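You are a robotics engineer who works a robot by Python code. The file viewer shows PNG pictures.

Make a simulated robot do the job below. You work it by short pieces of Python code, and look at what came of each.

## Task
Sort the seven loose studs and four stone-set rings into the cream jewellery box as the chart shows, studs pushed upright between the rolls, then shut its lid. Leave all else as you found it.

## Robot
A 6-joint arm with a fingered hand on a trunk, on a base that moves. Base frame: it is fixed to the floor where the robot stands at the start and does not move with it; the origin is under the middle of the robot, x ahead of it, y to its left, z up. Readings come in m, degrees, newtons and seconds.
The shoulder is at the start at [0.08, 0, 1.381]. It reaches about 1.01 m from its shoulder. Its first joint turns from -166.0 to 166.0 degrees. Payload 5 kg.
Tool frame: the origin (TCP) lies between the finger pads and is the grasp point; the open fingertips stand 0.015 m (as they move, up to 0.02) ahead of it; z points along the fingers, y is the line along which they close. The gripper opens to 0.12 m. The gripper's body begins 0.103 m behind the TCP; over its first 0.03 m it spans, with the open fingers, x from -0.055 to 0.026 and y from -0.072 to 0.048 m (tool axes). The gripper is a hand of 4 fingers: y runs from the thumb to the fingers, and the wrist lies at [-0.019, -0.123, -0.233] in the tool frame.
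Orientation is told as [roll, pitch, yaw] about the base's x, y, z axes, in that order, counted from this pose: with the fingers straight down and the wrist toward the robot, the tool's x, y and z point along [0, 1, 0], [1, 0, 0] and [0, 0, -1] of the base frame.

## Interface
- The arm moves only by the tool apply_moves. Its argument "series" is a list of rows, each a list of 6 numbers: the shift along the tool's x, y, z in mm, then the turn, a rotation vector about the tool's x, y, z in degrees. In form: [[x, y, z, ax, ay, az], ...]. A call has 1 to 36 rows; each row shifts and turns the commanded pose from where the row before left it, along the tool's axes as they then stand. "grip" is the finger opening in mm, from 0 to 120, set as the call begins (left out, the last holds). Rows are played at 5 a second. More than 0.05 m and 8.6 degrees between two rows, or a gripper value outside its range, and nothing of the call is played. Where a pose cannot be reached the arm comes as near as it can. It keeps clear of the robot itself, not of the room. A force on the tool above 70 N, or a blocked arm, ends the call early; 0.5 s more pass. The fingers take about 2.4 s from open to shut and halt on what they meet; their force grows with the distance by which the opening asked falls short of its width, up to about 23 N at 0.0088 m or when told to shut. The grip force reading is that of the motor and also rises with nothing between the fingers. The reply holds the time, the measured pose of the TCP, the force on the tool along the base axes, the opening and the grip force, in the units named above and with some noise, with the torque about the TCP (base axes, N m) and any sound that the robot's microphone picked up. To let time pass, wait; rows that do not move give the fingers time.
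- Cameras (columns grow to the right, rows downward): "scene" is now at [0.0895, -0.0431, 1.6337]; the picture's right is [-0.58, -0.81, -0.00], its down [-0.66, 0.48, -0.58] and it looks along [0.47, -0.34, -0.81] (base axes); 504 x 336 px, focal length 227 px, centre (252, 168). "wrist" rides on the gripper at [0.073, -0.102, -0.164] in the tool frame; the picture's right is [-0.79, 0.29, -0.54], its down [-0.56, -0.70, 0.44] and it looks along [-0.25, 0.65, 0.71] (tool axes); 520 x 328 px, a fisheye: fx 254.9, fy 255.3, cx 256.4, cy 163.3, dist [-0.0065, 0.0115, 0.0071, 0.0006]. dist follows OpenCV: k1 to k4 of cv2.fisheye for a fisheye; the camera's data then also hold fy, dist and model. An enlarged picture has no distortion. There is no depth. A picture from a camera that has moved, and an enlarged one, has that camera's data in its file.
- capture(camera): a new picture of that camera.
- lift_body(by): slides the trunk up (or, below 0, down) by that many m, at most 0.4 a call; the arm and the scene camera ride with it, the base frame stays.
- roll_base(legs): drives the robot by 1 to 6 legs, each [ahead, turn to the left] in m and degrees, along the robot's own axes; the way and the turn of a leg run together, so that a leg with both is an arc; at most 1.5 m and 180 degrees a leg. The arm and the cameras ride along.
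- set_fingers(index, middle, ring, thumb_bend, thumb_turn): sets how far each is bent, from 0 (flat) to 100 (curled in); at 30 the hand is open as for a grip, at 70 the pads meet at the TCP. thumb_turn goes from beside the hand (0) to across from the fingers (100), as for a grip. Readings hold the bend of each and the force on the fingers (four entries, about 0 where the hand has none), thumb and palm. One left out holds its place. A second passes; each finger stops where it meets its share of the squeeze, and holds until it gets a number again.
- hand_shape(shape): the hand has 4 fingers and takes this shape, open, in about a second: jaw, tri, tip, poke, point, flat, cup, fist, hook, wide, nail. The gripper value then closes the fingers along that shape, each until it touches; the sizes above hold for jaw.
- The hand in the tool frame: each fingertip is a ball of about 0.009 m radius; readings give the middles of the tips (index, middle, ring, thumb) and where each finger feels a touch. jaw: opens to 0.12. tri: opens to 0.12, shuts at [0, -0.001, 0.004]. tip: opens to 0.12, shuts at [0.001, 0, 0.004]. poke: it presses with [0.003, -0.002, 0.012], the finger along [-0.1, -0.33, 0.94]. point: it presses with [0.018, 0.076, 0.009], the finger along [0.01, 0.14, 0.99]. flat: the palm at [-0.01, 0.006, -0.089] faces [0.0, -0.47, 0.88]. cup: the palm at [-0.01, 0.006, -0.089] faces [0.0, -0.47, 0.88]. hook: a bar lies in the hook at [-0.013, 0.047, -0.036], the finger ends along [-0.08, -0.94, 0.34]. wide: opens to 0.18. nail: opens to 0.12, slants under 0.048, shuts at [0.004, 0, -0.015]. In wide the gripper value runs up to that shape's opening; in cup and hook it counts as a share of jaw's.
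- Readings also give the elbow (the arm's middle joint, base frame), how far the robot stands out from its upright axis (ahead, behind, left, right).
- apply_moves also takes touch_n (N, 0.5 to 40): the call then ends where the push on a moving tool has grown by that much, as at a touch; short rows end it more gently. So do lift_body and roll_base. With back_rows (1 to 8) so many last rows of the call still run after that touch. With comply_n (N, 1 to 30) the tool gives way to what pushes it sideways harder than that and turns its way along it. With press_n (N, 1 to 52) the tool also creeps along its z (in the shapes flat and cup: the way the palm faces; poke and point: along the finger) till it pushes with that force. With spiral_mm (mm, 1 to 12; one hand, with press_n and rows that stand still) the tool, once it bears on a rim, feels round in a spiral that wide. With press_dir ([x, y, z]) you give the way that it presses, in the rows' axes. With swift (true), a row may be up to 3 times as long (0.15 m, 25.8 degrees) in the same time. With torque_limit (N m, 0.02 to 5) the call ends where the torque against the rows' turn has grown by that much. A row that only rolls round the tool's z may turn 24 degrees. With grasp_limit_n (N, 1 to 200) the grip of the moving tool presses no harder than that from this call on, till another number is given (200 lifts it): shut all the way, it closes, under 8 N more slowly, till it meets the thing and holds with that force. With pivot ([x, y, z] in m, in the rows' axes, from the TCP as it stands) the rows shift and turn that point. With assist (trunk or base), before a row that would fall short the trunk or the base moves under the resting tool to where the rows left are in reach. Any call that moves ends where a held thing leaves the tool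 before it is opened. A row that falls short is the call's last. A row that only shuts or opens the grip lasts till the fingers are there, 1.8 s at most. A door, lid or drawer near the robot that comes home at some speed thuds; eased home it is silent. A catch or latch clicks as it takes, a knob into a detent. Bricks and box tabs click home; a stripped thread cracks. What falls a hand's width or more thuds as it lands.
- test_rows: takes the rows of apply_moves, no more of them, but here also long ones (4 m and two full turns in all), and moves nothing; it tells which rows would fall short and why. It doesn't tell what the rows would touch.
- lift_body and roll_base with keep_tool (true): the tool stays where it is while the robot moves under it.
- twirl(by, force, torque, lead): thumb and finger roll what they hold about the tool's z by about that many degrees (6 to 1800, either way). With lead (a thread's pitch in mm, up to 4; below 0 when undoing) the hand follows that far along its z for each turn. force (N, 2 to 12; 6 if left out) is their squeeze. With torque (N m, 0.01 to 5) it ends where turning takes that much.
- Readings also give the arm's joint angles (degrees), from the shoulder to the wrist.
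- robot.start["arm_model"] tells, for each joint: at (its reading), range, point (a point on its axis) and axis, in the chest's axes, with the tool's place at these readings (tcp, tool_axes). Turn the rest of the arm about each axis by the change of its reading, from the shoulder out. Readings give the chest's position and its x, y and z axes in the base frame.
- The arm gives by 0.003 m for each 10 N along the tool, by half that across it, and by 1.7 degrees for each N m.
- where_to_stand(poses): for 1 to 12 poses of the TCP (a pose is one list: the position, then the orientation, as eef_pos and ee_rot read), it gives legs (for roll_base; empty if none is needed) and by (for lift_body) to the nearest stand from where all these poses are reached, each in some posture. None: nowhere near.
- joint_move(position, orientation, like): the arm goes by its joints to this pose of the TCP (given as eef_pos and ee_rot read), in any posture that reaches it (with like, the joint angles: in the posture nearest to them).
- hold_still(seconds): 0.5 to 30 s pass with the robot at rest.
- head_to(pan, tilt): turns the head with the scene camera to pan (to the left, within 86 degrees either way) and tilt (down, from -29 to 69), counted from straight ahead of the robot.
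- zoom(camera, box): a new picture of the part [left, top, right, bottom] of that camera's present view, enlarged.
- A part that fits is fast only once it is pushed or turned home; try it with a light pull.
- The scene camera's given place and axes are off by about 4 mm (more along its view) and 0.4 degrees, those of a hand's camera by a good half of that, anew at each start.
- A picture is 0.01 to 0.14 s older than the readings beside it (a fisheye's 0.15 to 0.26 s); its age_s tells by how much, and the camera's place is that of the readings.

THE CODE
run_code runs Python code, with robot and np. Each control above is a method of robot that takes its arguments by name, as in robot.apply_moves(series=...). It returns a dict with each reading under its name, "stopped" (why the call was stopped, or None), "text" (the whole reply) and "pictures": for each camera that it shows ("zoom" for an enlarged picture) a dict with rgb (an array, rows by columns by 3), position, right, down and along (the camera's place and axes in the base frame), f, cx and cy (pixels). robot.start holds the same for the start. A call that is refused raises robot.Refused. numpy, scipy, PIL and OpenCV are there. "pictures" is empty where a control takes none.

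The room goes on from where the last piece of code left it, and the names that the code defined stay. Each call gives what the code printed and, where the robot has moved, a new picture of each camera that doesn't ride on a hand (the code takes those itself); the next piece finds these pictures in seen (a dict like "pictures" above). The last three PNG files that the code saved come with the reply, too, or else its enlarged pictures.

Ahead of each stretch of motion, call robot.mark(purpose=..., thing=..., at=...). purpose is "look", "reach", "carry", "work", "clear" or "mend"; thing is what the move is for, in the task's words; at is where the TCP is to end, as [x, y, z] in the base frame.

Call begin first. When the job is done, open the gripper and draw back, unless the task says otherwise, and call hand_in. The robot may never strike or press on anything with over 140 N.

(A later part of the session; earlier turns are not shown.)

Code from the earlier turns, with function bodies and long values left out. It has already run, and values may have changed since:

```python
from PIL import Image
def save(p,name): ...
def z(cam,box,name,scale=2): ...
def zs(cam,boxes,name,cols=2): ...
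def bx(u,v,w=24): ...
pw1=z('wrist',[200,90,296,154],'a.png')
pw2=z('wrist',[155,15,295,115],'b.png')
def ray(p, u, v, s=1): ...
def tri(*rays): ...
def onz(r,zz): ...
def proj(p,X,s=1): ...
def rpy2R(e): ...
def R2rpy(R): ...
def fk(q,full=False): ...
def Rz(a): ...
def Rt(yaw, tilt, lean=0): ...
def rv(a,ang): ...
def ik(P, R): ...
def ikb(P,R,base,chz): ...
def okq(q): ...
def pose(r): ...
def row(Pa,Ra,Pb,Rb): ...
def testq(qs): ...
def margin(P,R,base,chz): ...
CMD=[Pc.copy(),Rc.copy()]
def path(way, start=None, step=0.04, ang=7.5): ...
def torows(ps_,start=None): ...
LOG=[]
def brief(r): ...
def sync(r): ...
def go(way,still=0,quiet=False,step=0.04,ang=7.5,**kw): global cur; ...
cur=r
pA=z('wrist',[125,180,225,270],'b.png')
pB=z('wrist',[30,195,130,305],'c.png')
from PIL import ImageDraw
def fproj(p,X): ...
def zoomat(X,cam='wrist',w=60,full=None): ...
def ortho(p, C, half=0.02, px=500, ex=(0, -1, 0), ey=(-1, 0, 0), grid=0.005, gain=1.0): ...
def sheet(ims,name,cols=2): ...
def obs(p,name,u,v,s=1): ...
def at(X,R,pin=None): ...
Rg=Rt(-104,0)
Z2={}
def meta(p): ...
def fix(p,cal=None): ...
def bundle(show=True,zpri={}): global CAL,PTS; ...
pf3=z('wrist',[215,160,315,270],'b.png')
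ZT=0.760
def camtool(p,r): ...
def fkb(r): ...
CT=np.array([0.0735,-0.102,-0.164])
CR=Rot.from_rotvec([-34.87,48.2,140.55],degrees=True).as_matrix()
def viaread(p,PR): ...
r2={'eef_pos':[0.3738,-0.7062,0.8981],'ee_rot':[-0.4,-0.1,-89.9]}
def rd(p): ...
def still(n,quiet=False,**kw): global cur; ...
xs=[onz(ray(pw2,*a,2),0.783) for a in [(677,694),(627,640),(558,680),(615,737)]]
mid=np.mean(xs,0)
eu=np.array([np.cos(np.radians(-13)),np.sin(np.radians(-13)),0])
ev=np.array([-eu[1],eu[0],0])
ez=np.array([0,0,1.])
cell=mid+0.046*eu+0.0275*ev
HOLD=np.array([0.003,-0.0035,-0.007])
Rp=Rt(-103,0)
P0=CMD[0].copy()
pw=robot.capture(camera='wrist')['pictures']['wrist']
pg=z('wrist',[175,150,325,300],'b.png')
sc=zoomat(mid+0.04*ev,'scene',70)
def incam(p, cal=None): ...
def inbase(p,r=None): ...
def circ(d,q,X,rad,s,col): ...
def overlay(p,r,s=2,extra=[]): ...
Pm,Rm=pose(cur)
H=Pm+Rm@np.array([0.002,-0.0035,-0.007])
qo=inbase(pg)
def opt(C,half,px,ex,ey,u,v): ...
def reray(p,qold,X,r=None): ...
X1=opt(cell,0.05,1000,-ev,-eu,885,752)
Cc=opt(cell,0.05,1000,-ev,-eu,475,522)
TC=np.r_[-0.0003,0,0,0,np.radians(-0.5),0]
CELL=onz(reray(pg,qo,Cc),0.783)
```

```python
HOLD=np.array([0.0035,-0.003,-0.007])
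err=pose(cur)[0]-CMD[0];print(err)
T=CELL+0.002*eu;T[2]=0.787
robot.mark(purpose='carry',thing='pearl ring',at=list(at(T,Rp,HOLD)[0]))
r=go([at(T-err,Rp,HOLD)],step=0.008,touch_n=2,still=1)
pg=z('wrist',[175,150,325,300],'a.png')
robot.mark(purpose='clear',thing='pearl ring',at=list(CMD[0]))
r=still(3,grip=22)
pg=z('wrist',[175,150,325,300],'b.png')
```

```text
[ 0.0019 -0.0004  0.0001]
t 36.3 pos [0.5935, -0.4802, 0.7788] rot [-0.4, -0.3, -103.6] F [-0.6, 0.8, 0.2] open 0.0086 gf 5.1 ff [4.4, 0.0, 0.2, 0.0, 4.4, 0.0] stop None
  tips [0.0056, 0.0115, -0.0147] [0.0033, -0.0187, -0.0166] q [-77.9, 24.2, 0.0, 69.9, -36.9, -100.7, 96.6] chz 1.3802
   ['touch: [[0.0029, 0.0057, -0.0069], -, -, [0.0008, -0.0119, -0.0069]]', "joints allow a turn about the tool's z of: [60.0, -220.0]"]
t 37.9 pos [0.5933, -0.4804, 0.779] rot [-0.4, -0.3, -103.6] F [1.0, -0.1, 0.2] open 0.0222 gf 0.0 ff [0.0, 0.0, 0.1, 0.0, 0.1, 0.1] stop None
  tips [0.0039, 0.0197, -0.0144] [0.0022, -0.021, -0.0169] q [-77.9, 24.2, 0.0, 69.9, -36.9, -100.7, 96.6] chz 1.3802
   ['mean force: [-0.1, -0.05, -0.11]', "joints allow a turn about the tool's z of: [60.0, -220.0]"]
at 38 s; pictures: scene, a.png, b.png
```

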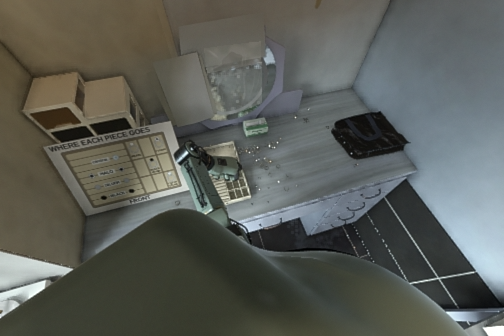

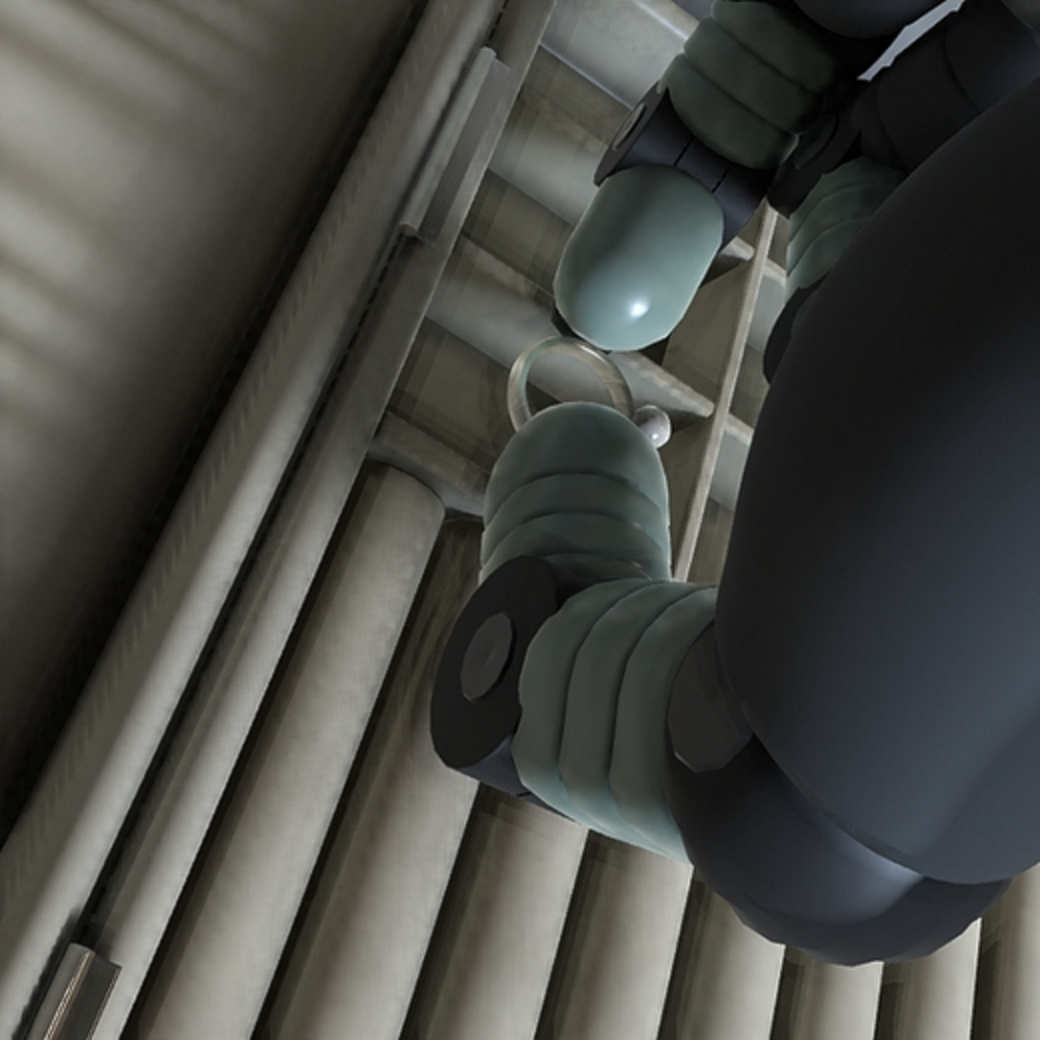

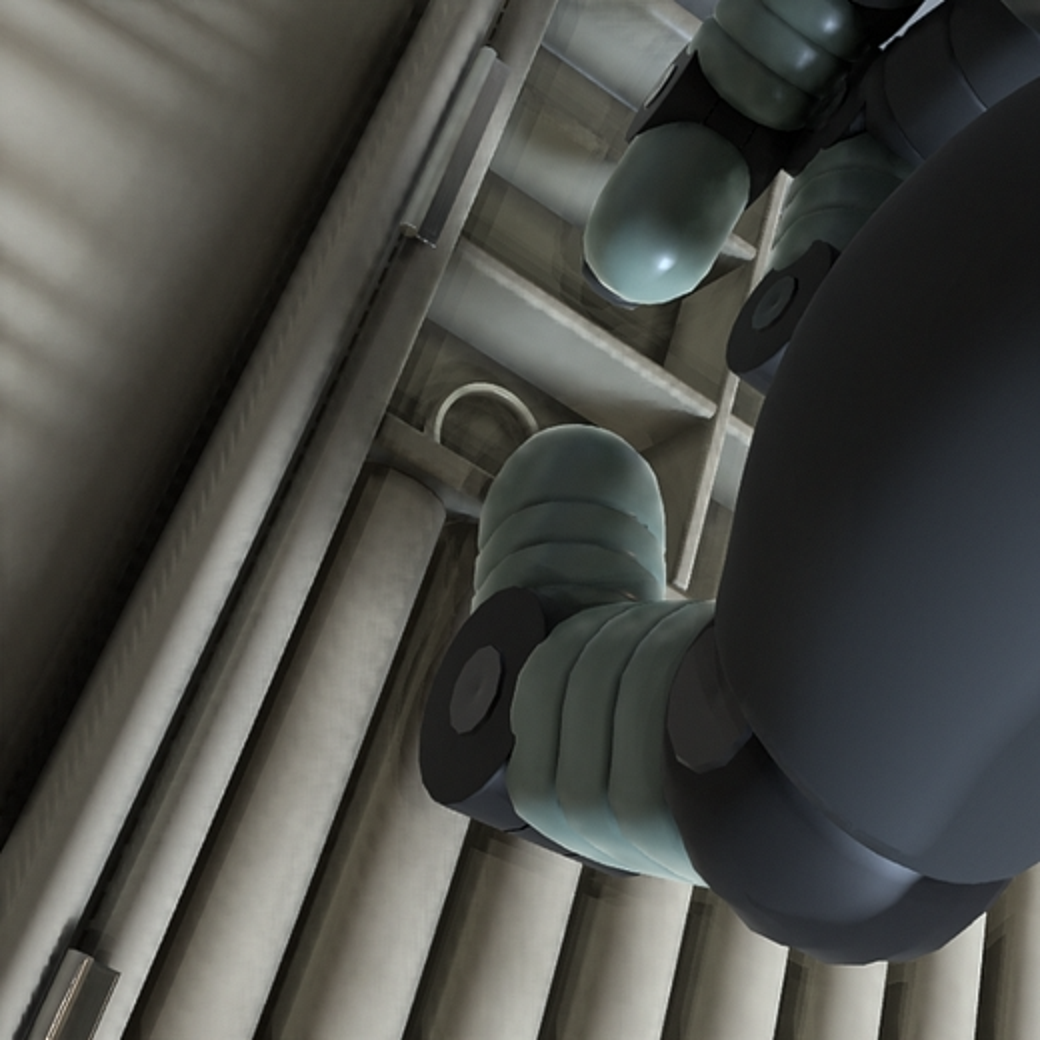

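```python
pbox1=(pg,cur);pbox1b=(robot.zoom(camera='wrist',box=[190,230,340,328])['pictures']['zoom'],cur)
qB=inbase(pB,r2);qA=inbase(pA,r2)
C=onz(ray(qB,608,223,2),ZT+0.002);D=onz(ray(qB,575,174,2),ZT+0.004)-C;ya=np.degrees(np.arctan2(D[1],D[0]));print(C,ya)
NAIL=np.array([0.0035,-0.0015,-0.0053])
Rg=Rt(ya-90,0)
P0=CMD[0].copy();G=np.array([C[0],C[1],ZT+0.005])
robot.mark(purpose='reach',thing='flower ring',at=list(at(G,Rg,NAIL)[0]))
r=go([(P0+[0,-0.003,0.02],Rp),at(G+[0.02,0.05,0.05],Rg,NAIL),at(G+[0,0,0.022],Rg,NAIL),at(G,Rg,NAIL)+(0.011,)],grip=28,still=1)
def handview(name='a.png',half=0.03,zz=None,w=(215,160,315,270)):
    p=robot.zoom(camera='wrist',box=list(w))['pictures']['zoom'];Pm,Rm=pose(cur)
    Cn=Pm+Rm@NAIL;Cn[2]=zz
    ex=Rm[:,0].copy();ex[2]=0;ex/=np.linalg.norm(ex);ey=np.cross(ex,ez)
    sheet([overlay(p,cur,1),ortho(inbase(p),Cn,0.026,520,ex=-ex,ey=-ey,gain=1.3)],name)
    return p,Cn,ex,ey
p,Cn,ex,ey=handview(zz=ZT+0.002)
```

```text
[ 0.5202 -0.65    0.762 ] -24.290389204256726
t 40.0 pos [0.5171, -0.6506, 0.7568] rot [-0.5, -0.1, -114.2] F [-0.9, -0.4, -0.3] open 0.0271 gf 0.0 ff [0.0, 0.1, 0.1, 0.0, 0.0, 0.0] stop None
  tips [0.0045, 0.0232, -0.0139] [0.0027, -0.0244, -0.0156] q [-58.5, 21.5, 0.0, 70.7, -37.2, -93.9, 90.9] chz 1.3802
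   ["joints allow a turn about the tool's z of: [60.0, -200.0]"]
at 40 s; pictures: scene, a.png
```

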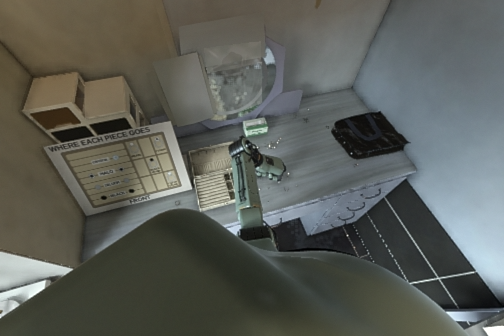

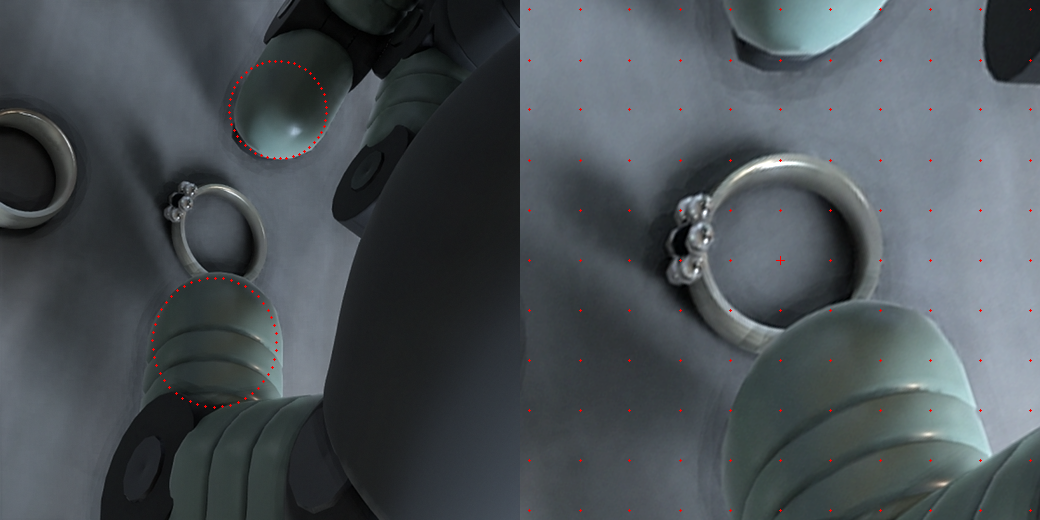

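```python
print('err',pose(cur)[0]-CMD[0])
r=still(3,press_n=3,quiet=True)
r=still(3,grip=0,grasp_limit_n=5,press_n=3)
p,Cn,ex,ey=handview(zz=ZT+0.002)
```

```text
err [ 0.0007 -0.0007 -0.0029]
t 42.8 pos [0.5185, -0.6493, 0.7543] rot [-0.3, 0.0, -114.3] F [1.9, 0.0, 2.9] open 0.0133 gf 4.8 ff [6.6, 0.0, 0.1, 0.0, 4.7, 0.0] stop None
  tips [0.0043, 0.0143, -0.0153] [0.0035, -0.0191, -0.0174] q [-58.5, 21.4, 0.0, 70.2, -37.1, -93.3, 91.3] chz 1.3802
   ['mean force: [0.48, -0.46, 2.25]', 'touch: [[0.0045, 0.0082, -0.0066], -, -, [0.0028, -0.0123, -0.0079]]', "joints allow a turn about the tool's z of: [50.0, -200.0]"]
at 43 s; pictures: scene, a.png
```

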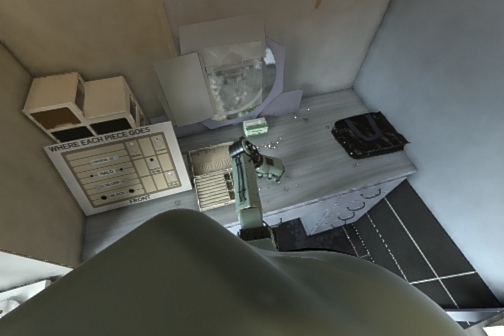

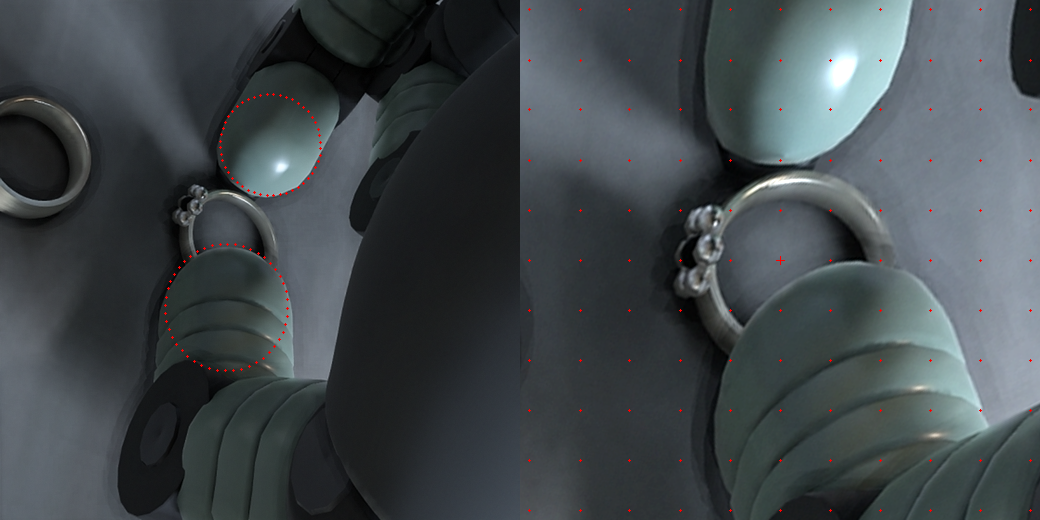

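```python
def cellpos(rowi,col): return CELL-rowi*0.0458*eu-col*0.0274*ev
HOLD=np.array([0.0018,-0.002,-0.007])
T=cellpos(0,2)-0.001*eu;T[2]=0.790
robot.mark(purpose='carry',thing='flower ring',at=list(at(T,Rp,HOLD)[0]))
P0=CMD[0].copy()
r=go([(P0+[0,0,0.016],Rg,0.008),(P0+[0.005,0.01,0.05],Rg),at(T+[-0.005,-0.015,0.02],Rp,HOLD),at(T,Rp,HOLD)+(0.012,)],still=2)
def cellview(Cc,name='a.png'):
    p=robot.zoom(camera='wrist',box=[190,150,330,290])['pictures']['zoom']
    Cc=np.array([Cc[0],Cc[1],0.782]);im=ortho(inbase(p),Cc,0.035,700,ex=-ev,ey=-eu,gain=1.3);d=ImageDraw.Draw(im)
    d.rectangle([350-123,350-220,350+123,350+220],outline=(0,255,0))
    Pm,Rm=pose(cur);H=Pm+Rm@HOLD;print('held vs cell (eu,ev,z)',(H-Cc)@eu,(H-Cc)@ev,H[2],'err',Pm-CMD[0])
    im.save(name);return p
p=cellview(cellpos(0,2))
```

```text
t 45.2 pos [0.5797, -0.532, 0.7802] rot [0.2, -0.1, -103.3] F [0.3, 1.0, 0.2] open 0.0128 gf 2.5 ff [2.6, 0.0, 0.0, 0.0, 2.7, 0.1] stop None
  tips [0.0043, 0.0143, -0.0153] [0.0035, -0.0191, -0.0174] q [-72.4, 22.2, 0.0, 73.4, -37.4, -97.9, 91.3] chz 1.3802
   ['mean force: [0.34, 0.12, 0.0]', 'touch: [[0.0027, 0.0073, -0.0074], -, -, [0.002, -0.0132, -0.007]]', "joints allow a turn about the tool's z of: [60.0, -210.0]"]
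held vs cell (eu,ev,z) -0.002384314452907729 8.027047453900724e-05 0.7872027391983083 err [-0.0013  0.0004 -0.0028]
at 45 s; pictures: scene, a.png
```

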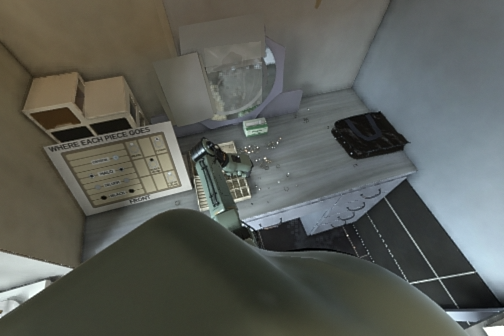

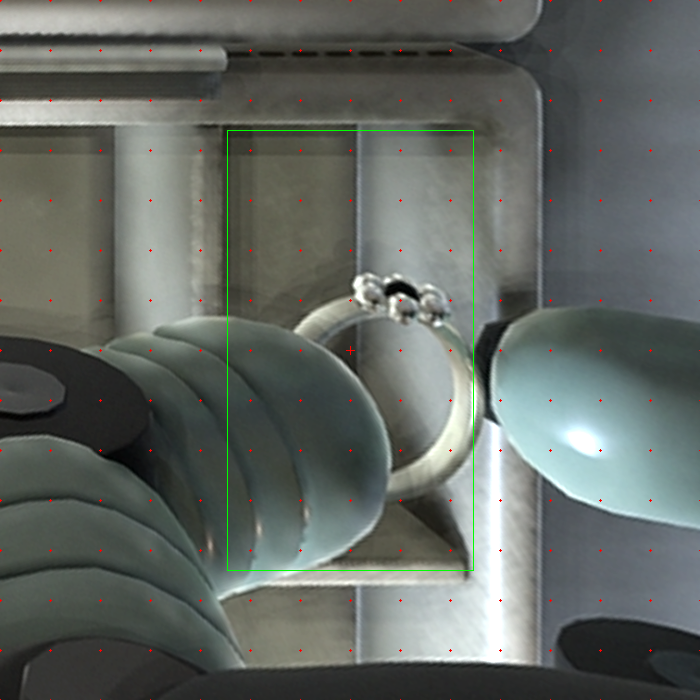

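```python
robot.mark(purpose='clear',thing='flower ring',at=list(CMD[0]))
r=still(2,grip=28,quiet=True)
p=cellview(cellpos(0,2),'b.png')
sync(cur)
C=onz(ray(qA,291,671,2),ZT+0.0015);D=onz(ray(qA,372,728,2),ZT+0.002)-C;ya=np.degrees(np.arctan2(D[1],D[0]));print(C,ya)
Rg=Rt(ya+90-360,0)
P0=CMD[0].copy();G=np.array([C[0],C[1],ZT+0.004])
robot.mark(purpose='reach',thing='clear stone ring',at=list(at(G,Rg,NAIL)[0]))
r=go([(P0+[-0.003,-0.003,0.02],Rp),at(G+[0.04,0.04,0.05],Rg,NAIL),at(G+[0,0,0.022],Rg,NAIL),at(G,Rg,NAIL)+(0.011,)],still=2)
print('err',pose(cur)[0]-CMD[0])
p,Cn,ex,ey=handview(zz=ZT+0.0015)
```

```text
held vs cell (eu,ev,z) -0.0021791760332883123 2.7893109395614978e-05 0.7872058274480812 err [-0.0011  0.0003 -0.0028]
[ 0.4287 -0.6759  0.7615] 172.66930264640794
t 49.0 pos [0.4262, -0.6788, 0.7596] rot [-0.2, -0.2, -97.3] F [0.0, 0.4, 0.0] open 0.0276 gf 0.1 ff [0.0, 0.1, 0.0, 0.0, 0.1, 0.0] stop None
  tips [0.0046, 0.0233, -0.0147] [0.0028, -0.024, -0.017] q [-49.0, 5.6, 0.0, 93.2, -33.9, -83.6, 65.8] chz 1.3802
   ['mean force: [0.16, 0.0, -0.31]', "joints allow a turn about the tool's z of: [70.0, -220.0]"]
err [ 0.0012 -0.0019  0.0009]
at 49 s; pictures: scene, b.png, a.png
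```

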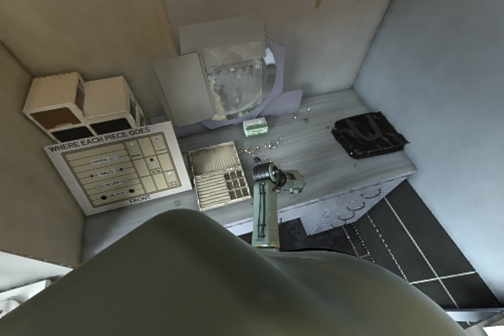

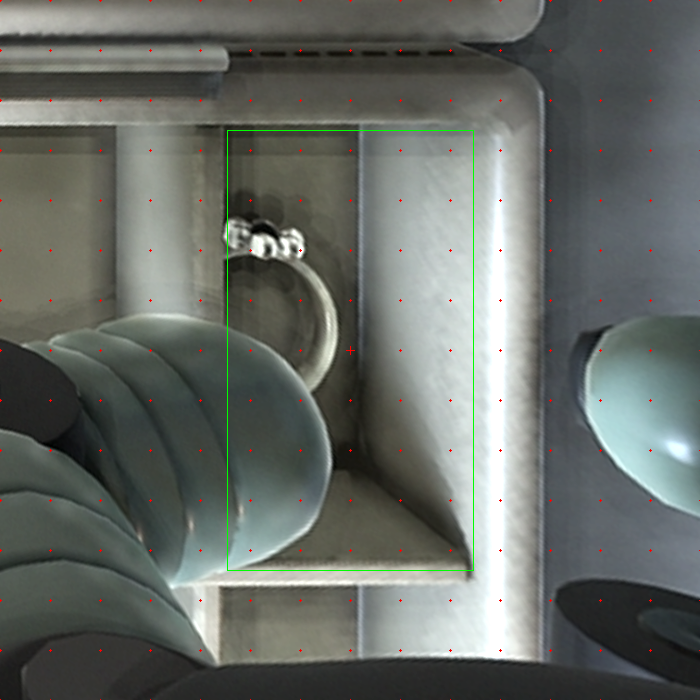

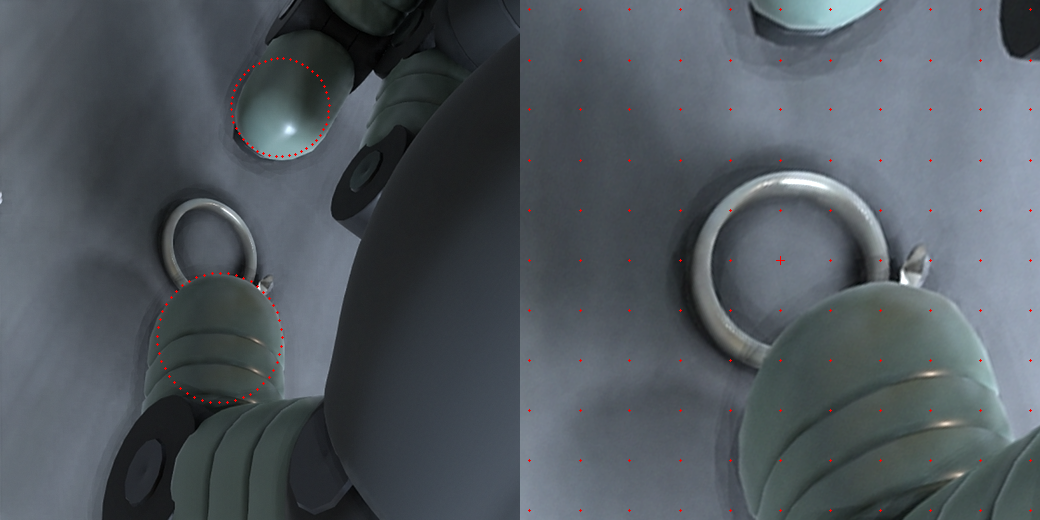

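```python
d=-0.0011*ex-0.0008*ey
r=go([(CMD[0]+d+[0,0,-0.004],CMD[1])],quiet=True)
r=still(3,grip=0,grasp_limit_n=5,press_n=3)
p,Cn,ex,ey=handview('b.png',zz=ZT+0.0015)
tt=r['touch'];print(tt)
if r['opening']>0.004 and r['finger_force']>2:
    HOLD=np.array([0.003,-0.0025,-0.007])
    T=cellpos(2,2)+0.002*eu;T[2]=0.790
    robot.mark(purpose='carry',thing='clear stone ring',at=list(at(T,Rp,HOLD)[0]))
    P0=CMD[0].copy()
    r=go([(P0+[0,0,0.016],Rg,0.008),(P0+[0.005,0.01,0.05],Rg),at(T+[-0.01,-0.02,0.022],Rp,HOLD),at(T,Rp,HOLD)+(0.012,)],still=2)
    p=cellview(cellpos(2,2))
```

```text
t 51.6 pos [0.4247, -0.678, 0.7549] rot [-0.2, -0.2, -97.4] F [0.6, -0.9, 2.0] open 0.0 gf 4.7 ff [0.0, 0.0, 0.1, 0.0, 0.0, 0.0] stop None
  tips [0.0063, 0.0056, -0.0151] [0.0025, -0.0104, -0.0167] q [-49.0, 5.4, 0.0, 92.7, -33.9, -82.9, 66.2] chz 1.3802
   ['mean force: [0.35, -0.25, 1.57]', "joints allow a turn about the tool's z of: [70.0, -220.0]"]
Traceback (most recent call last):
  File "code36", line 6, in <module>
    tt=r['touch'];print(tt)
       ~^^^^^^^^^
KeyError: 'touch'
at 52 s; pictures: scene, b.png
```

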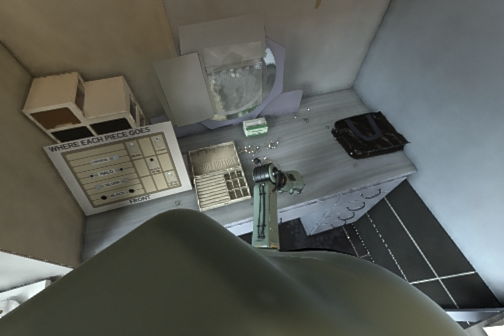

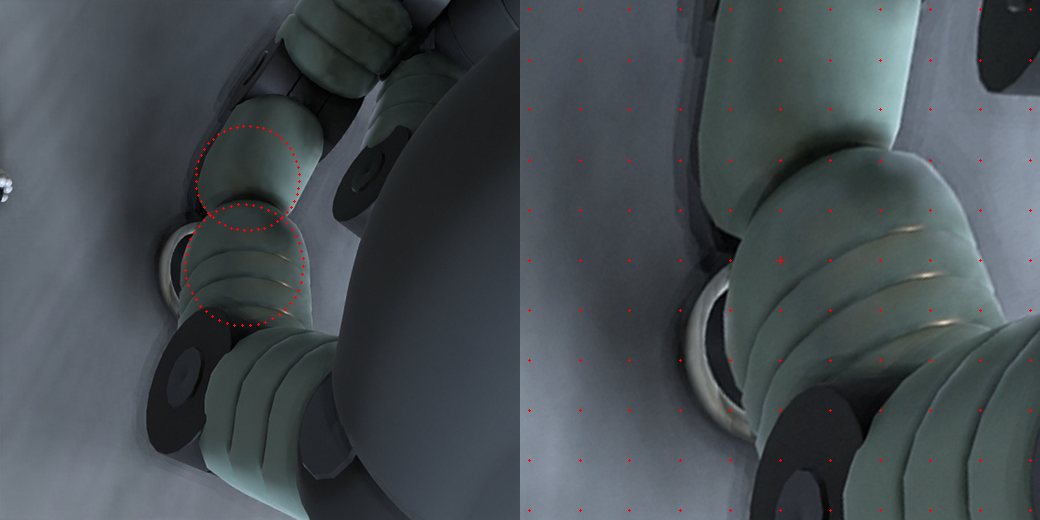

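```python
robot.mark(purpose='mend',thing='clear stone ring',at=list(CMD[0]))
r=go([(CMD[0]+[0,0,0.006],CMD[1])],quiet=True)
Pm,Rm=pose(cur)
Cr=Pm+Rm@np.array([0.003,-0.0105,-0.007]);G=np.array([Cr[0],Cr[1],ZT+0.005])
Rg=Rt(-97.3,0,-4);NAIL=np.array([0.0035,-0.0015,-0.0063])
r=go([at(G+[0,0,0.003],Rg,NAIL),at(G,Rg,NAIL)],grip=28,still=3)
p,Cn,ex,ey=handview('b.png',zz=ZT+0.0015)
```

```text
t 53.5 pos [0.426, -0.6686, 0.759] rot [0.2, -3.9, -97.3] F [0.7, 0.0, -0.3] open 0.0275 gf 0.1 ff [0.0, 0.0, 0.0, 0.0, 0.1, 0.1] stop None
  tips [0.0041, 0.0234, -0.0143] [0.0019, -0.0234, -0.0158] q [-52.2, 4.0, 0.0, 93.4, -38.1, -82.6, 70.0] chz 1.3802
   ['mean force: [0.02, 0.14, 0.14]', "joints allow a turn about the tool's z of: [70.0, -210.0]"]
at 54 s; pictures: scene, b.png
```

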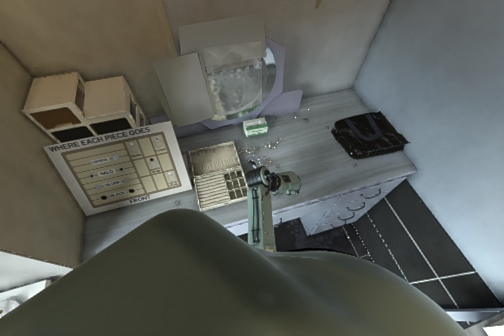

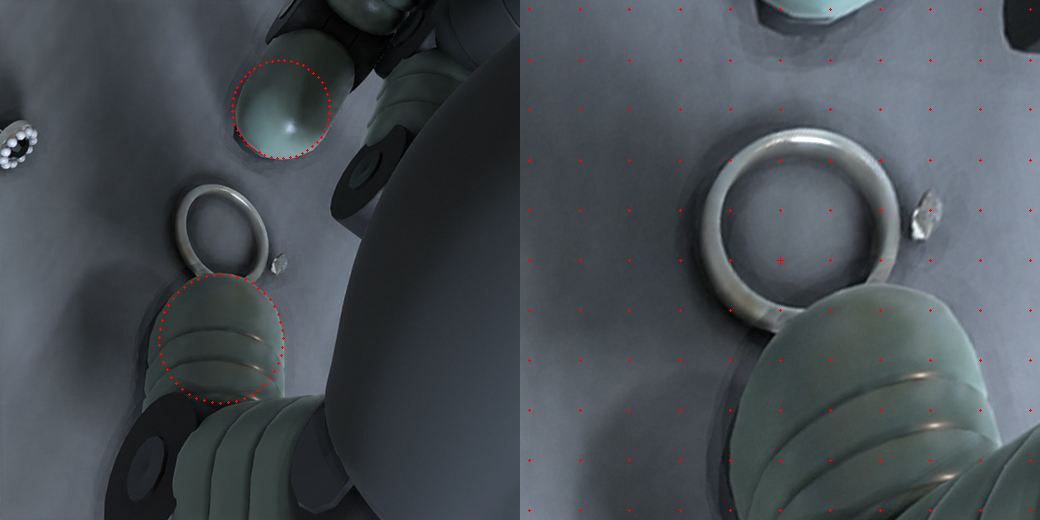

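```python
robot.mark(purpose='reach',thing='clear stone ring',at=list(CMD[0]+[0,0,-0.005]))
d=-0.0015*ex+0.0028*ey
r=go([(CMD[0]+d+[0,0,-0.004],CMD[1])],quiet=True)
r=still(4,press_n=3)
p,Cn,ex,ey=handview('b.png',zz=ZT+0.0015)
```

```text
t 55.2 pos [0.4234, -0.6704, 0.7545] rot [0.3, -3.8, -97.3] F [-0.4, -0.5, 3.0] open 0.0285 gf 0.2 ff [0.0, 0.0, 0.0, 0.0, 2.8, 0.1] stop None
  tips [0.0041, 0.0234, -0.0143] [0.0029, -0.0244, -0.0171] q [-51.6, 3.8, 0.0, 93.0, -37.9, -81.8, 69.8] chz 1.3802
   ['mean force: [0.13, 0.6, 2.92]', 'touch: [-, -, -, [0.0024, -0.025, -0.0065]]', "joints allow a turn about the tool's z of: [70.0, -220.0]"]
at 55 s; pictures: scene, b.png
```

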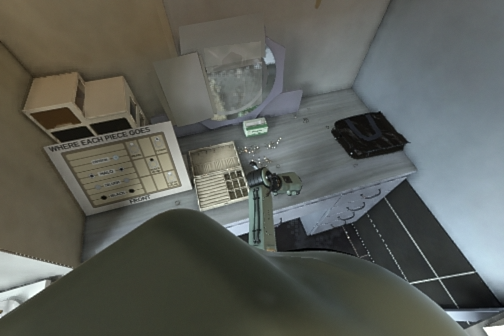

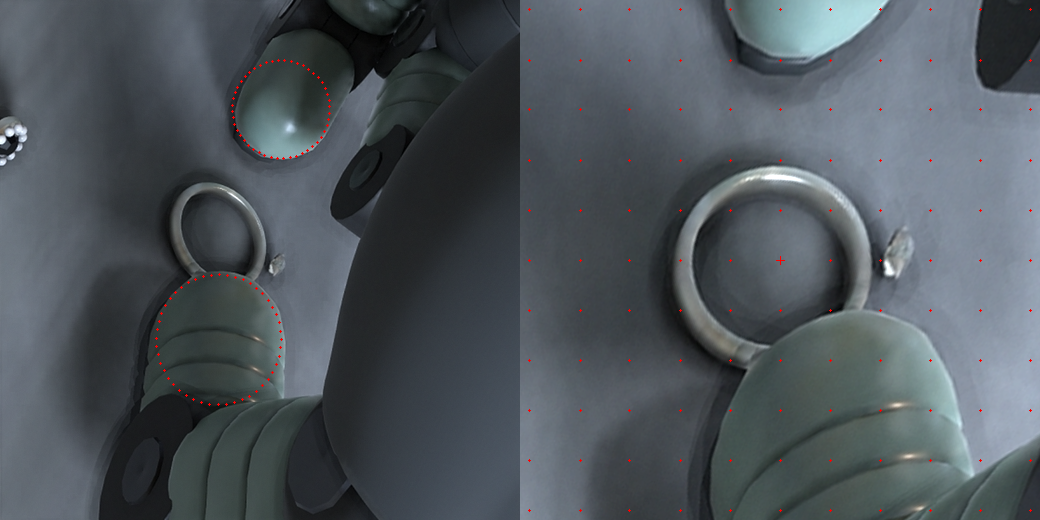

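```python
r=still(3,grip=0,grasp_limit_n=5,press_n=3)
p,Cn,ex,ey=handview('b.png',zz=ZT+0.0015)
```

```text
t 57.1 pos [0.4238, -0.6704, 0.7546] rot [0.3, -3.8, -97.3] F [0.7, -0.3, 2.2] open 0.0118 gf 5.1 ff [4.9, 0.0, 0.0, 0.1, 6.7, 0.0] stop None
  tips [0.0054, 0.013, -0.0132] [0.0026, -0.019, -0.0168] q [-51.6, 3.9, 0.0, 92.9, -38.0, -81.8, 69.9] chz 1.3802
   ['mean force: [0.26, 0.07, 2.92]', 'touch: [[0.0055, 0.0073, -0.0071], -, -, [0.003, -0.0158, -0.0069]]', "joints allow a turn about the tool's z of: [70.0, -220.0]"]
at 57 s; pictures: scene, b.png
```

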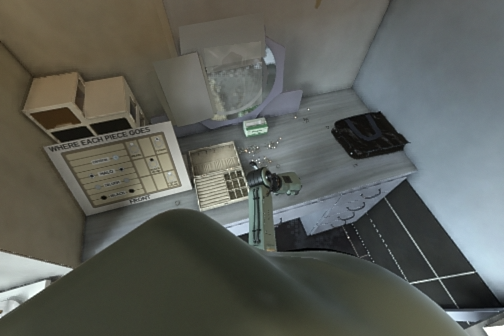

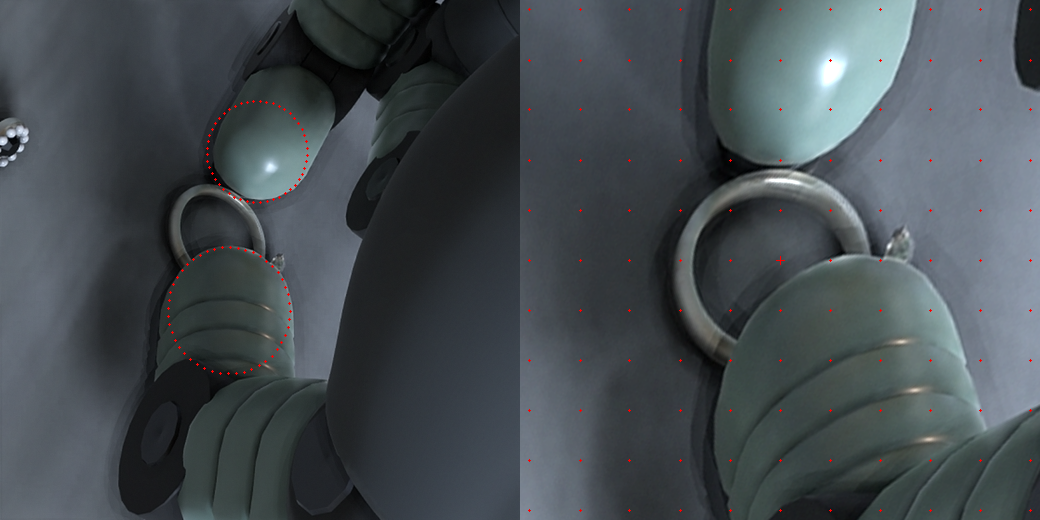

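```python
HOLD=np.array([0.004,-0.0025,-0.007])
Rp=Rt(-103,0,-3)
T=cellpos(2,2)+0.002*eu;T[2]=0.790
robot.mark(purpose='carry',thing='clear stone ring',at=list(at(T,Rp,HOLD)[0]))
P0=CMD[0].copy()
r=go([(P0+[0,0,0.016],Rg,0.008),(P0+[0.005,0.01,0.05],Rg),at(T+[-0.01,-0.02,0.022],Rp,HOLD),at(T,Rp,HOLD)+(0.012,)],still=2)
p=cellview(cellpos(2,2))
```

```text
t 59.7 pos [0.4929, -0.5131, 0.7819] rot [-0.4, -3.1, -103.0] F [-0.2, 0.5, 0.1] open 0.0101 gf 3.3 ff [3.5, 0.1, 0.1, 0.0, 3.6, 0.1] stop None
  tips [0.0054, 0.013, -0.0132] [0.0027, -0.02, -0.0162] q [-74.9, 9.5, 0.0, 90.8, -40.9, -103.4, 89.4] chz 1.3802
   ['mean force: [0.53, 0.74, -0.27]', 'touch: [[0.0044, 0.0066, -0.0059], -, -, [0.0039, -0.0126, -0.0057]]', "joints allow a turn about the tool's z of: [20.0, -190.0]"]
held vs cell (eu,ev,z) 0.0026514942684505937 -0.00015941365154134484 0.7887265051467311 err [ 0.0005 -0.0003 -0.0012]
at 60 s; pictures: scene, a.png
```

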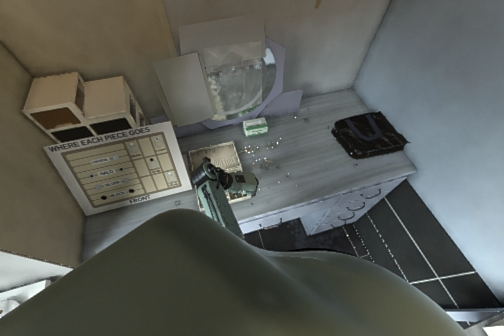

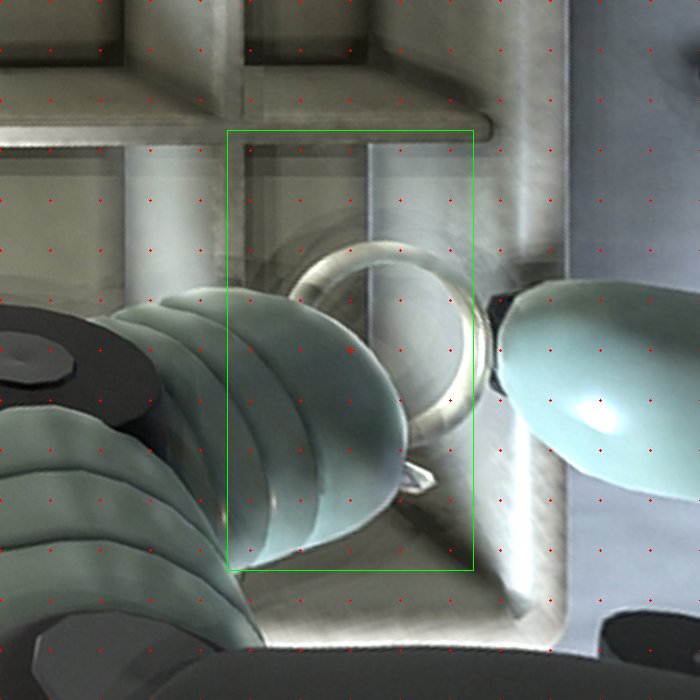

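```python
r=go([(CMD[0]-0.0018*ev-0.001*eu+[0,0,-0.002],CMD[1])],quiet=True)
robot.mark(purpose='clear',thing='clear stone ring',at=list(CMD[0]))
r=still(2,grip=28,quiet=True)
p=cellview(cellpos(2,2)-0.0018*ev,'b.png')
BASE=(cur['chest position'][0],cur['chest position'][1],np.degrees(np.arctan2(cur['chest axes'][0][1],cur['chest axes'][0][0])));print(BASE)
qz=inbase(Z2['blackring'],LOG[1])
Cb=onz(ray(qz,761-520,778-520),ZT+0.002);D=onz(ray(qz,762-520,734-520),ZT+0.003)-Cb;print(Cb,np.degrees(np.arctan2(D[1],D[0])))
for yaw in (-125,-118):
  for cz in (1.38,1.32,1.28,1.24): print(yaw,cz,ikb(*at([Cb[0],Cb[1],ZT],Rt(yaw,0,-2.5),NAIL),BASE,cz)[:1])
p=zoomat([0.38,-1.02,0.76],'scene',40);ortho(p,[Cb[0],Cb[1],ZT],0.07,700,grid=0.01).save('a.png')
```

```text
held vs cell (eu,ev,z) 0.003378668875880463 0.0002690116730184097 0.7858265051467311 err [ 0.0023 -0.0003 -0.0021]
(0.0475, -0.2613, np.float64(-79.71719056553282))
[ 0.3717 -1.0193  0.762 ] -82.9091771383778
-125 1.38 []
-125 1.32 [array([-22.9517,  53.7647,   0.    ,  20.5277, -41.0286, -64.146 ,  83.4061])]
-125 1.28 [array([-22.9517,  48.5875,   0.    ,  38.0684, -37.9854, -73.7033,  74.9858])]
-125 1.24 [array([-22.9517,  47.4532,   0.    ,  47.0367, -36.8683, -79.9284,  70.0981])]
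-118 1.38 []
-118 1.32 [array([-22.1321,  47.1445,   0.    ,  34.0637, -37.7454, -64.6325,  71.9905])]
-118 1.28 [array([-22.1321,  44.8902,   0.    ,  45.2896, -35.6014, -71.8347,  66.2243])]
-118 1.24 [array([-22.1321,  44.4443,   0.    ,  52.8543, -34.4855, -77.6658,  61.9893])]
at 62 s; pictures: scene, b.png, a.png
```

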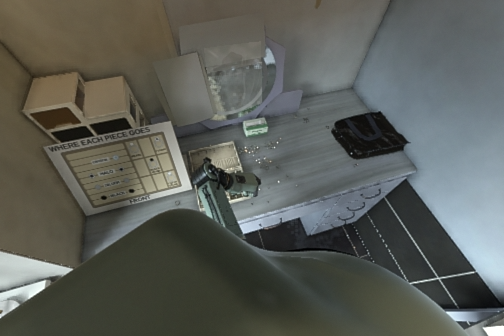

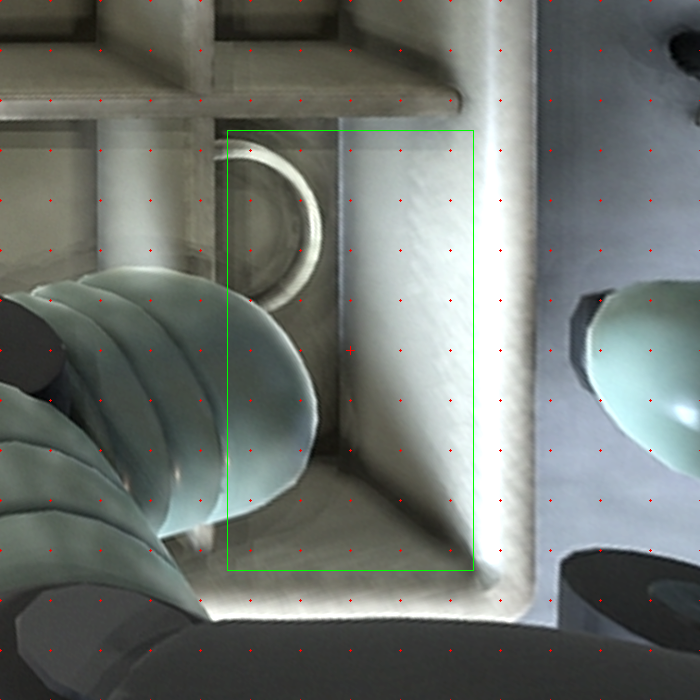

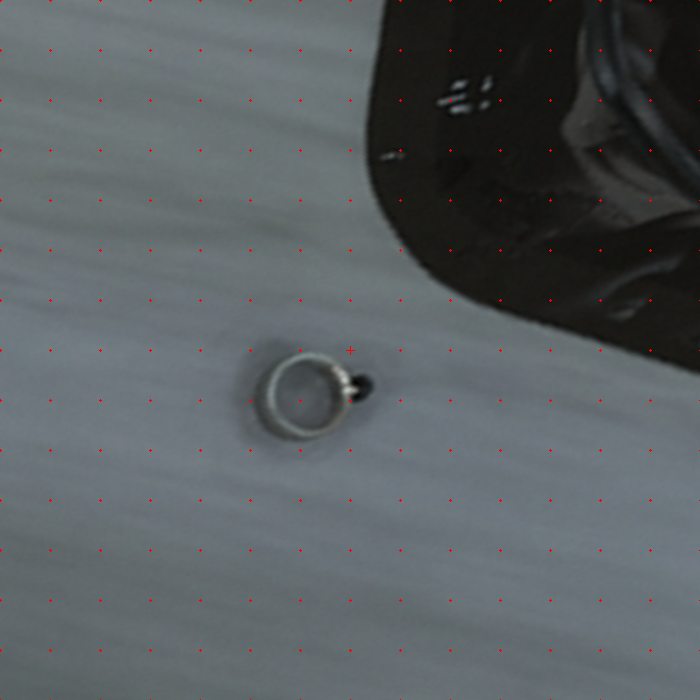

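```python
sync(cur)
Rg=Rt(-127,0,-2.5);G=np.array([Cb[0],Cb[1],ZT])
robot.mark(purpose='reach',thing='black stone ring',at=list(at(G,Rg,NAIL)[0]))
P0=CMD[0].copy()
r=go([(P0+[0,-0.004,0.025],Rp),at([0.46,-0.62,ZT+0.09],Rt(-105,0,-2.5),NAIL),at(G+[0,0,0.098],Rg,NAIL)],step=0.048)
r=robot.lift_body(by=-0.08);cur=r;brief(r);sync(r)
p,Cn,ex,ey=handview('b.png',zz=ZT+0.002)
```

```text
t 65.0 pos [0.3673, -1.0202, 0.8519] rot [-0.2, -2.3, -126.8] F [0.0, 0.1, 0.6] open 0.0271 gf 0.0 ff [0.0, 0.0, 0.1, 0.0, 0.1, 0.0] stop None
  tips [0.0044, 0.0228, -0.0143] [0.0033, -0.025, -0.0163] q [-23.0, 50.6, 0.0, 33.8, -38.6, -73.2, 77.8] chz 1.3802
   ["joints allow a turn about the tool's z of: [0.0, -110.0]"]
t 66.5 pos [0.366, -1.0194, 0.7724] rot [-0.1, -2.3, -126.8] F [0.4, 0.6, -0.3] open 0.0271 gf 0.2 ff [0.0, 0.0, 0.0, 0.1, 0.0, 0.0] stop None
  tips [0.0044, 0.0228, -0.0143] [0.0033, -0.025, -0.0163] q [-23.0, 50.6, 0.0, 33.5, -38.7, -72.9, 78.1] chz 1.3022
at 66 s; pictures: scene, b.png
```

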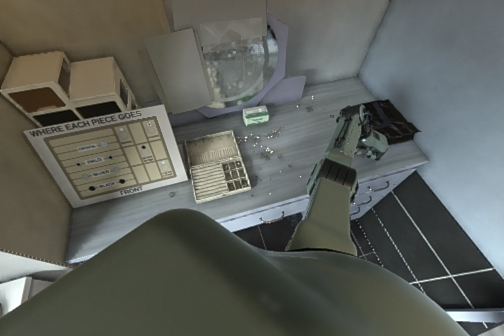

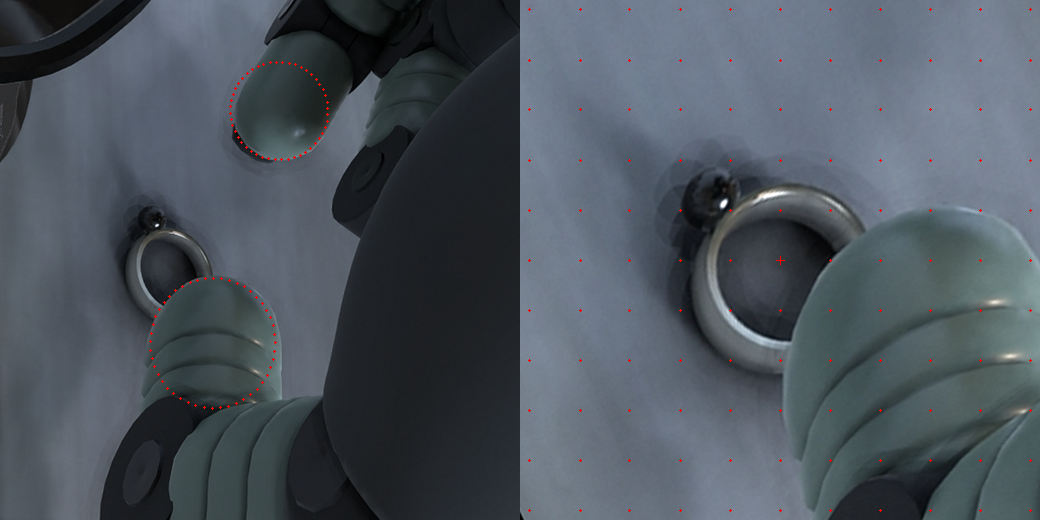

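```python
d=-0.0004*ex-0.0017*ey
r=go([(CMD[0]+d+[0,0,-0.017],CMD[1])],step=0.009,quiet=True)
r=still(3,press_n=3)
p,Cn,ex,ey=handview('a.png',zz=ZT+0.002)
r=still(3,grip=0,grasp_limit_n=5,press_n=3)
p,Cn,ex,ey=handview('b.png',zz=ZT+0.002)
```

```text
t 68.0 pos [0.3674, -1.0186, 0.7549] rot [-0.1, -2.5, -126.8] F [-0.3, 1.4, 4.0] open 0.0274 gf 0.1 ff [0.6, 0.0, 0.1, 0.0, 3.0, 0.0] stop None
  tips [0.0044, 0.0228, -0.0143] [0.003, -0.0235, -0.0155] q [-23.1, 52.3, 0.0, 26.8, -39.7, -69.2, 81.5] chz 1.3019
   ['mean force: [0.1, 0.45, 2.04]', 'touch: [[0.0078, 0.0181, -0.0045], -, -, [0.0028, -0.025, -0.0068]]', "joints allow a turn about the tool's z of: [0.0, -110.0]"]
t 69.1 pos [0.366, -1.018, 0.7556] rot [-0.1, -2.5, -126.8] F [-0.7, -0.9, 2.4] open 0.01 gf 5.1 ff [2.9, 0.0, 0.1, 0.1, 1.5, 0.0] stop None
  tips [0.0055, 0.0122, -0.0139] [0.0039, -0.0182, -0.0155] q [-23.0, 52.2, 0.0, 27.0, -39.8, -69.2, 81.4] chz 1.3018
   ['mean force: [0.08, 0.01, 3.07]', 'touch: [[0.0057, 0.006, -0.0081], -, -, [0.0047, -0.0115, -0.0101]]', "joints allow a turn about the tool's z of: [0.0, -110.0]"]
at 69 s; pictures: scene, a.png, b.png
```

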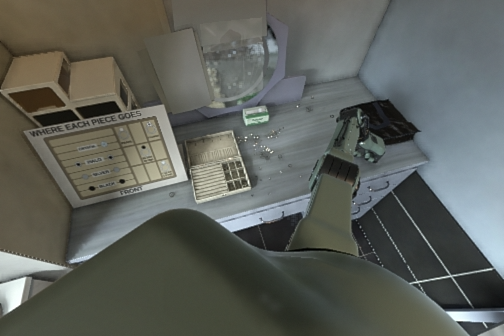

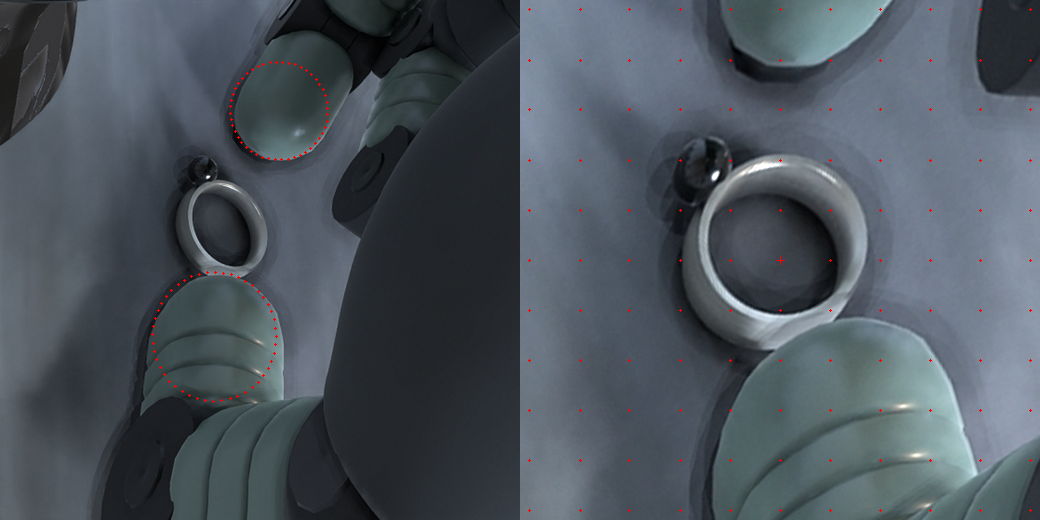

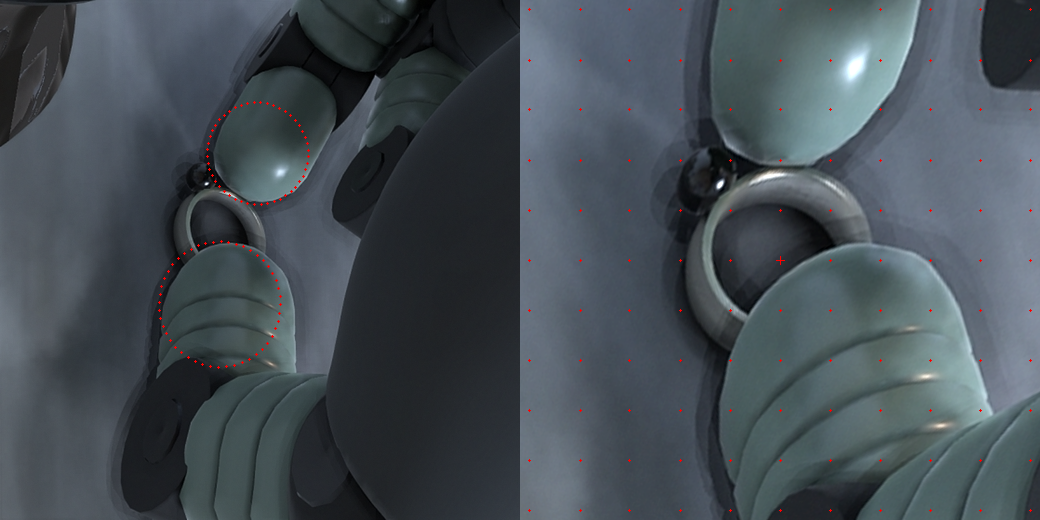

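```python
HOLD=np.array([0.0038,-0.0025,-0.0075])
Rp=Rt(-68,0,-2.5)
T=cellpos(1,1)-0.001*eu-0.0005*ev;T[2]=0.790
print(ikb(*at(T,Rp,HOLD),BASE,1.302)[0])
robot.mark(purpose='carry',thing='black stone ring',at=list(at(T,Rp,HOLD)[0]))
P0=CMD[0].copy()
r=go([(P0+[0,0,0.016],Rg,0.008),(P0+[0,0.02,0.055],Rg),at(T+[-0.02,-0.05,0.03],Rp,HOLD),at(T+[0,0,0.012],Rp,HOLD)+(0.03,),at(T,Rp,HOLD)+(0.012,)],still=2)
p=cellview(cellpos(1,1))
```

```text
[-73.8526   7.2191   0.     107.5067 -34.2699 -93.0133  53.5173]
t 73.5 pos [0.5431, -0.4988, 0.7797] rot [0.0, -2.6, -68.0] F [0.2, -0.7, 1.0] open 0.0084 gf 5.8 ff [4.1, 0.1, 0.0, 0.1, 4.0, 0.0] stop None
  tips [0.0055, 0.0122, -0.0139] [0.0033, -0.0177, -0.0172] q [-73.8, 7.2, 0.0, 106.9, -34.2, -92.5, 53.8] chz 1.3018
   ['mean force: [0.45, 0.45, -0.52]', 'touch: [[0.0038, 0.0045, -0.0071], -, -, [0.0029, -0.0123, -0.0071]]', "joints allow a turn about the tool's z of: [40.0, -150.0]"]
held vs cell (eu,ev,z) -1.5530639707889832e-05 -0.0007026964829774145 0.7870788718031072 err [ 0.0009 -0.0004 -0.0029]
at 74 s; pictures: scene, a.png
```

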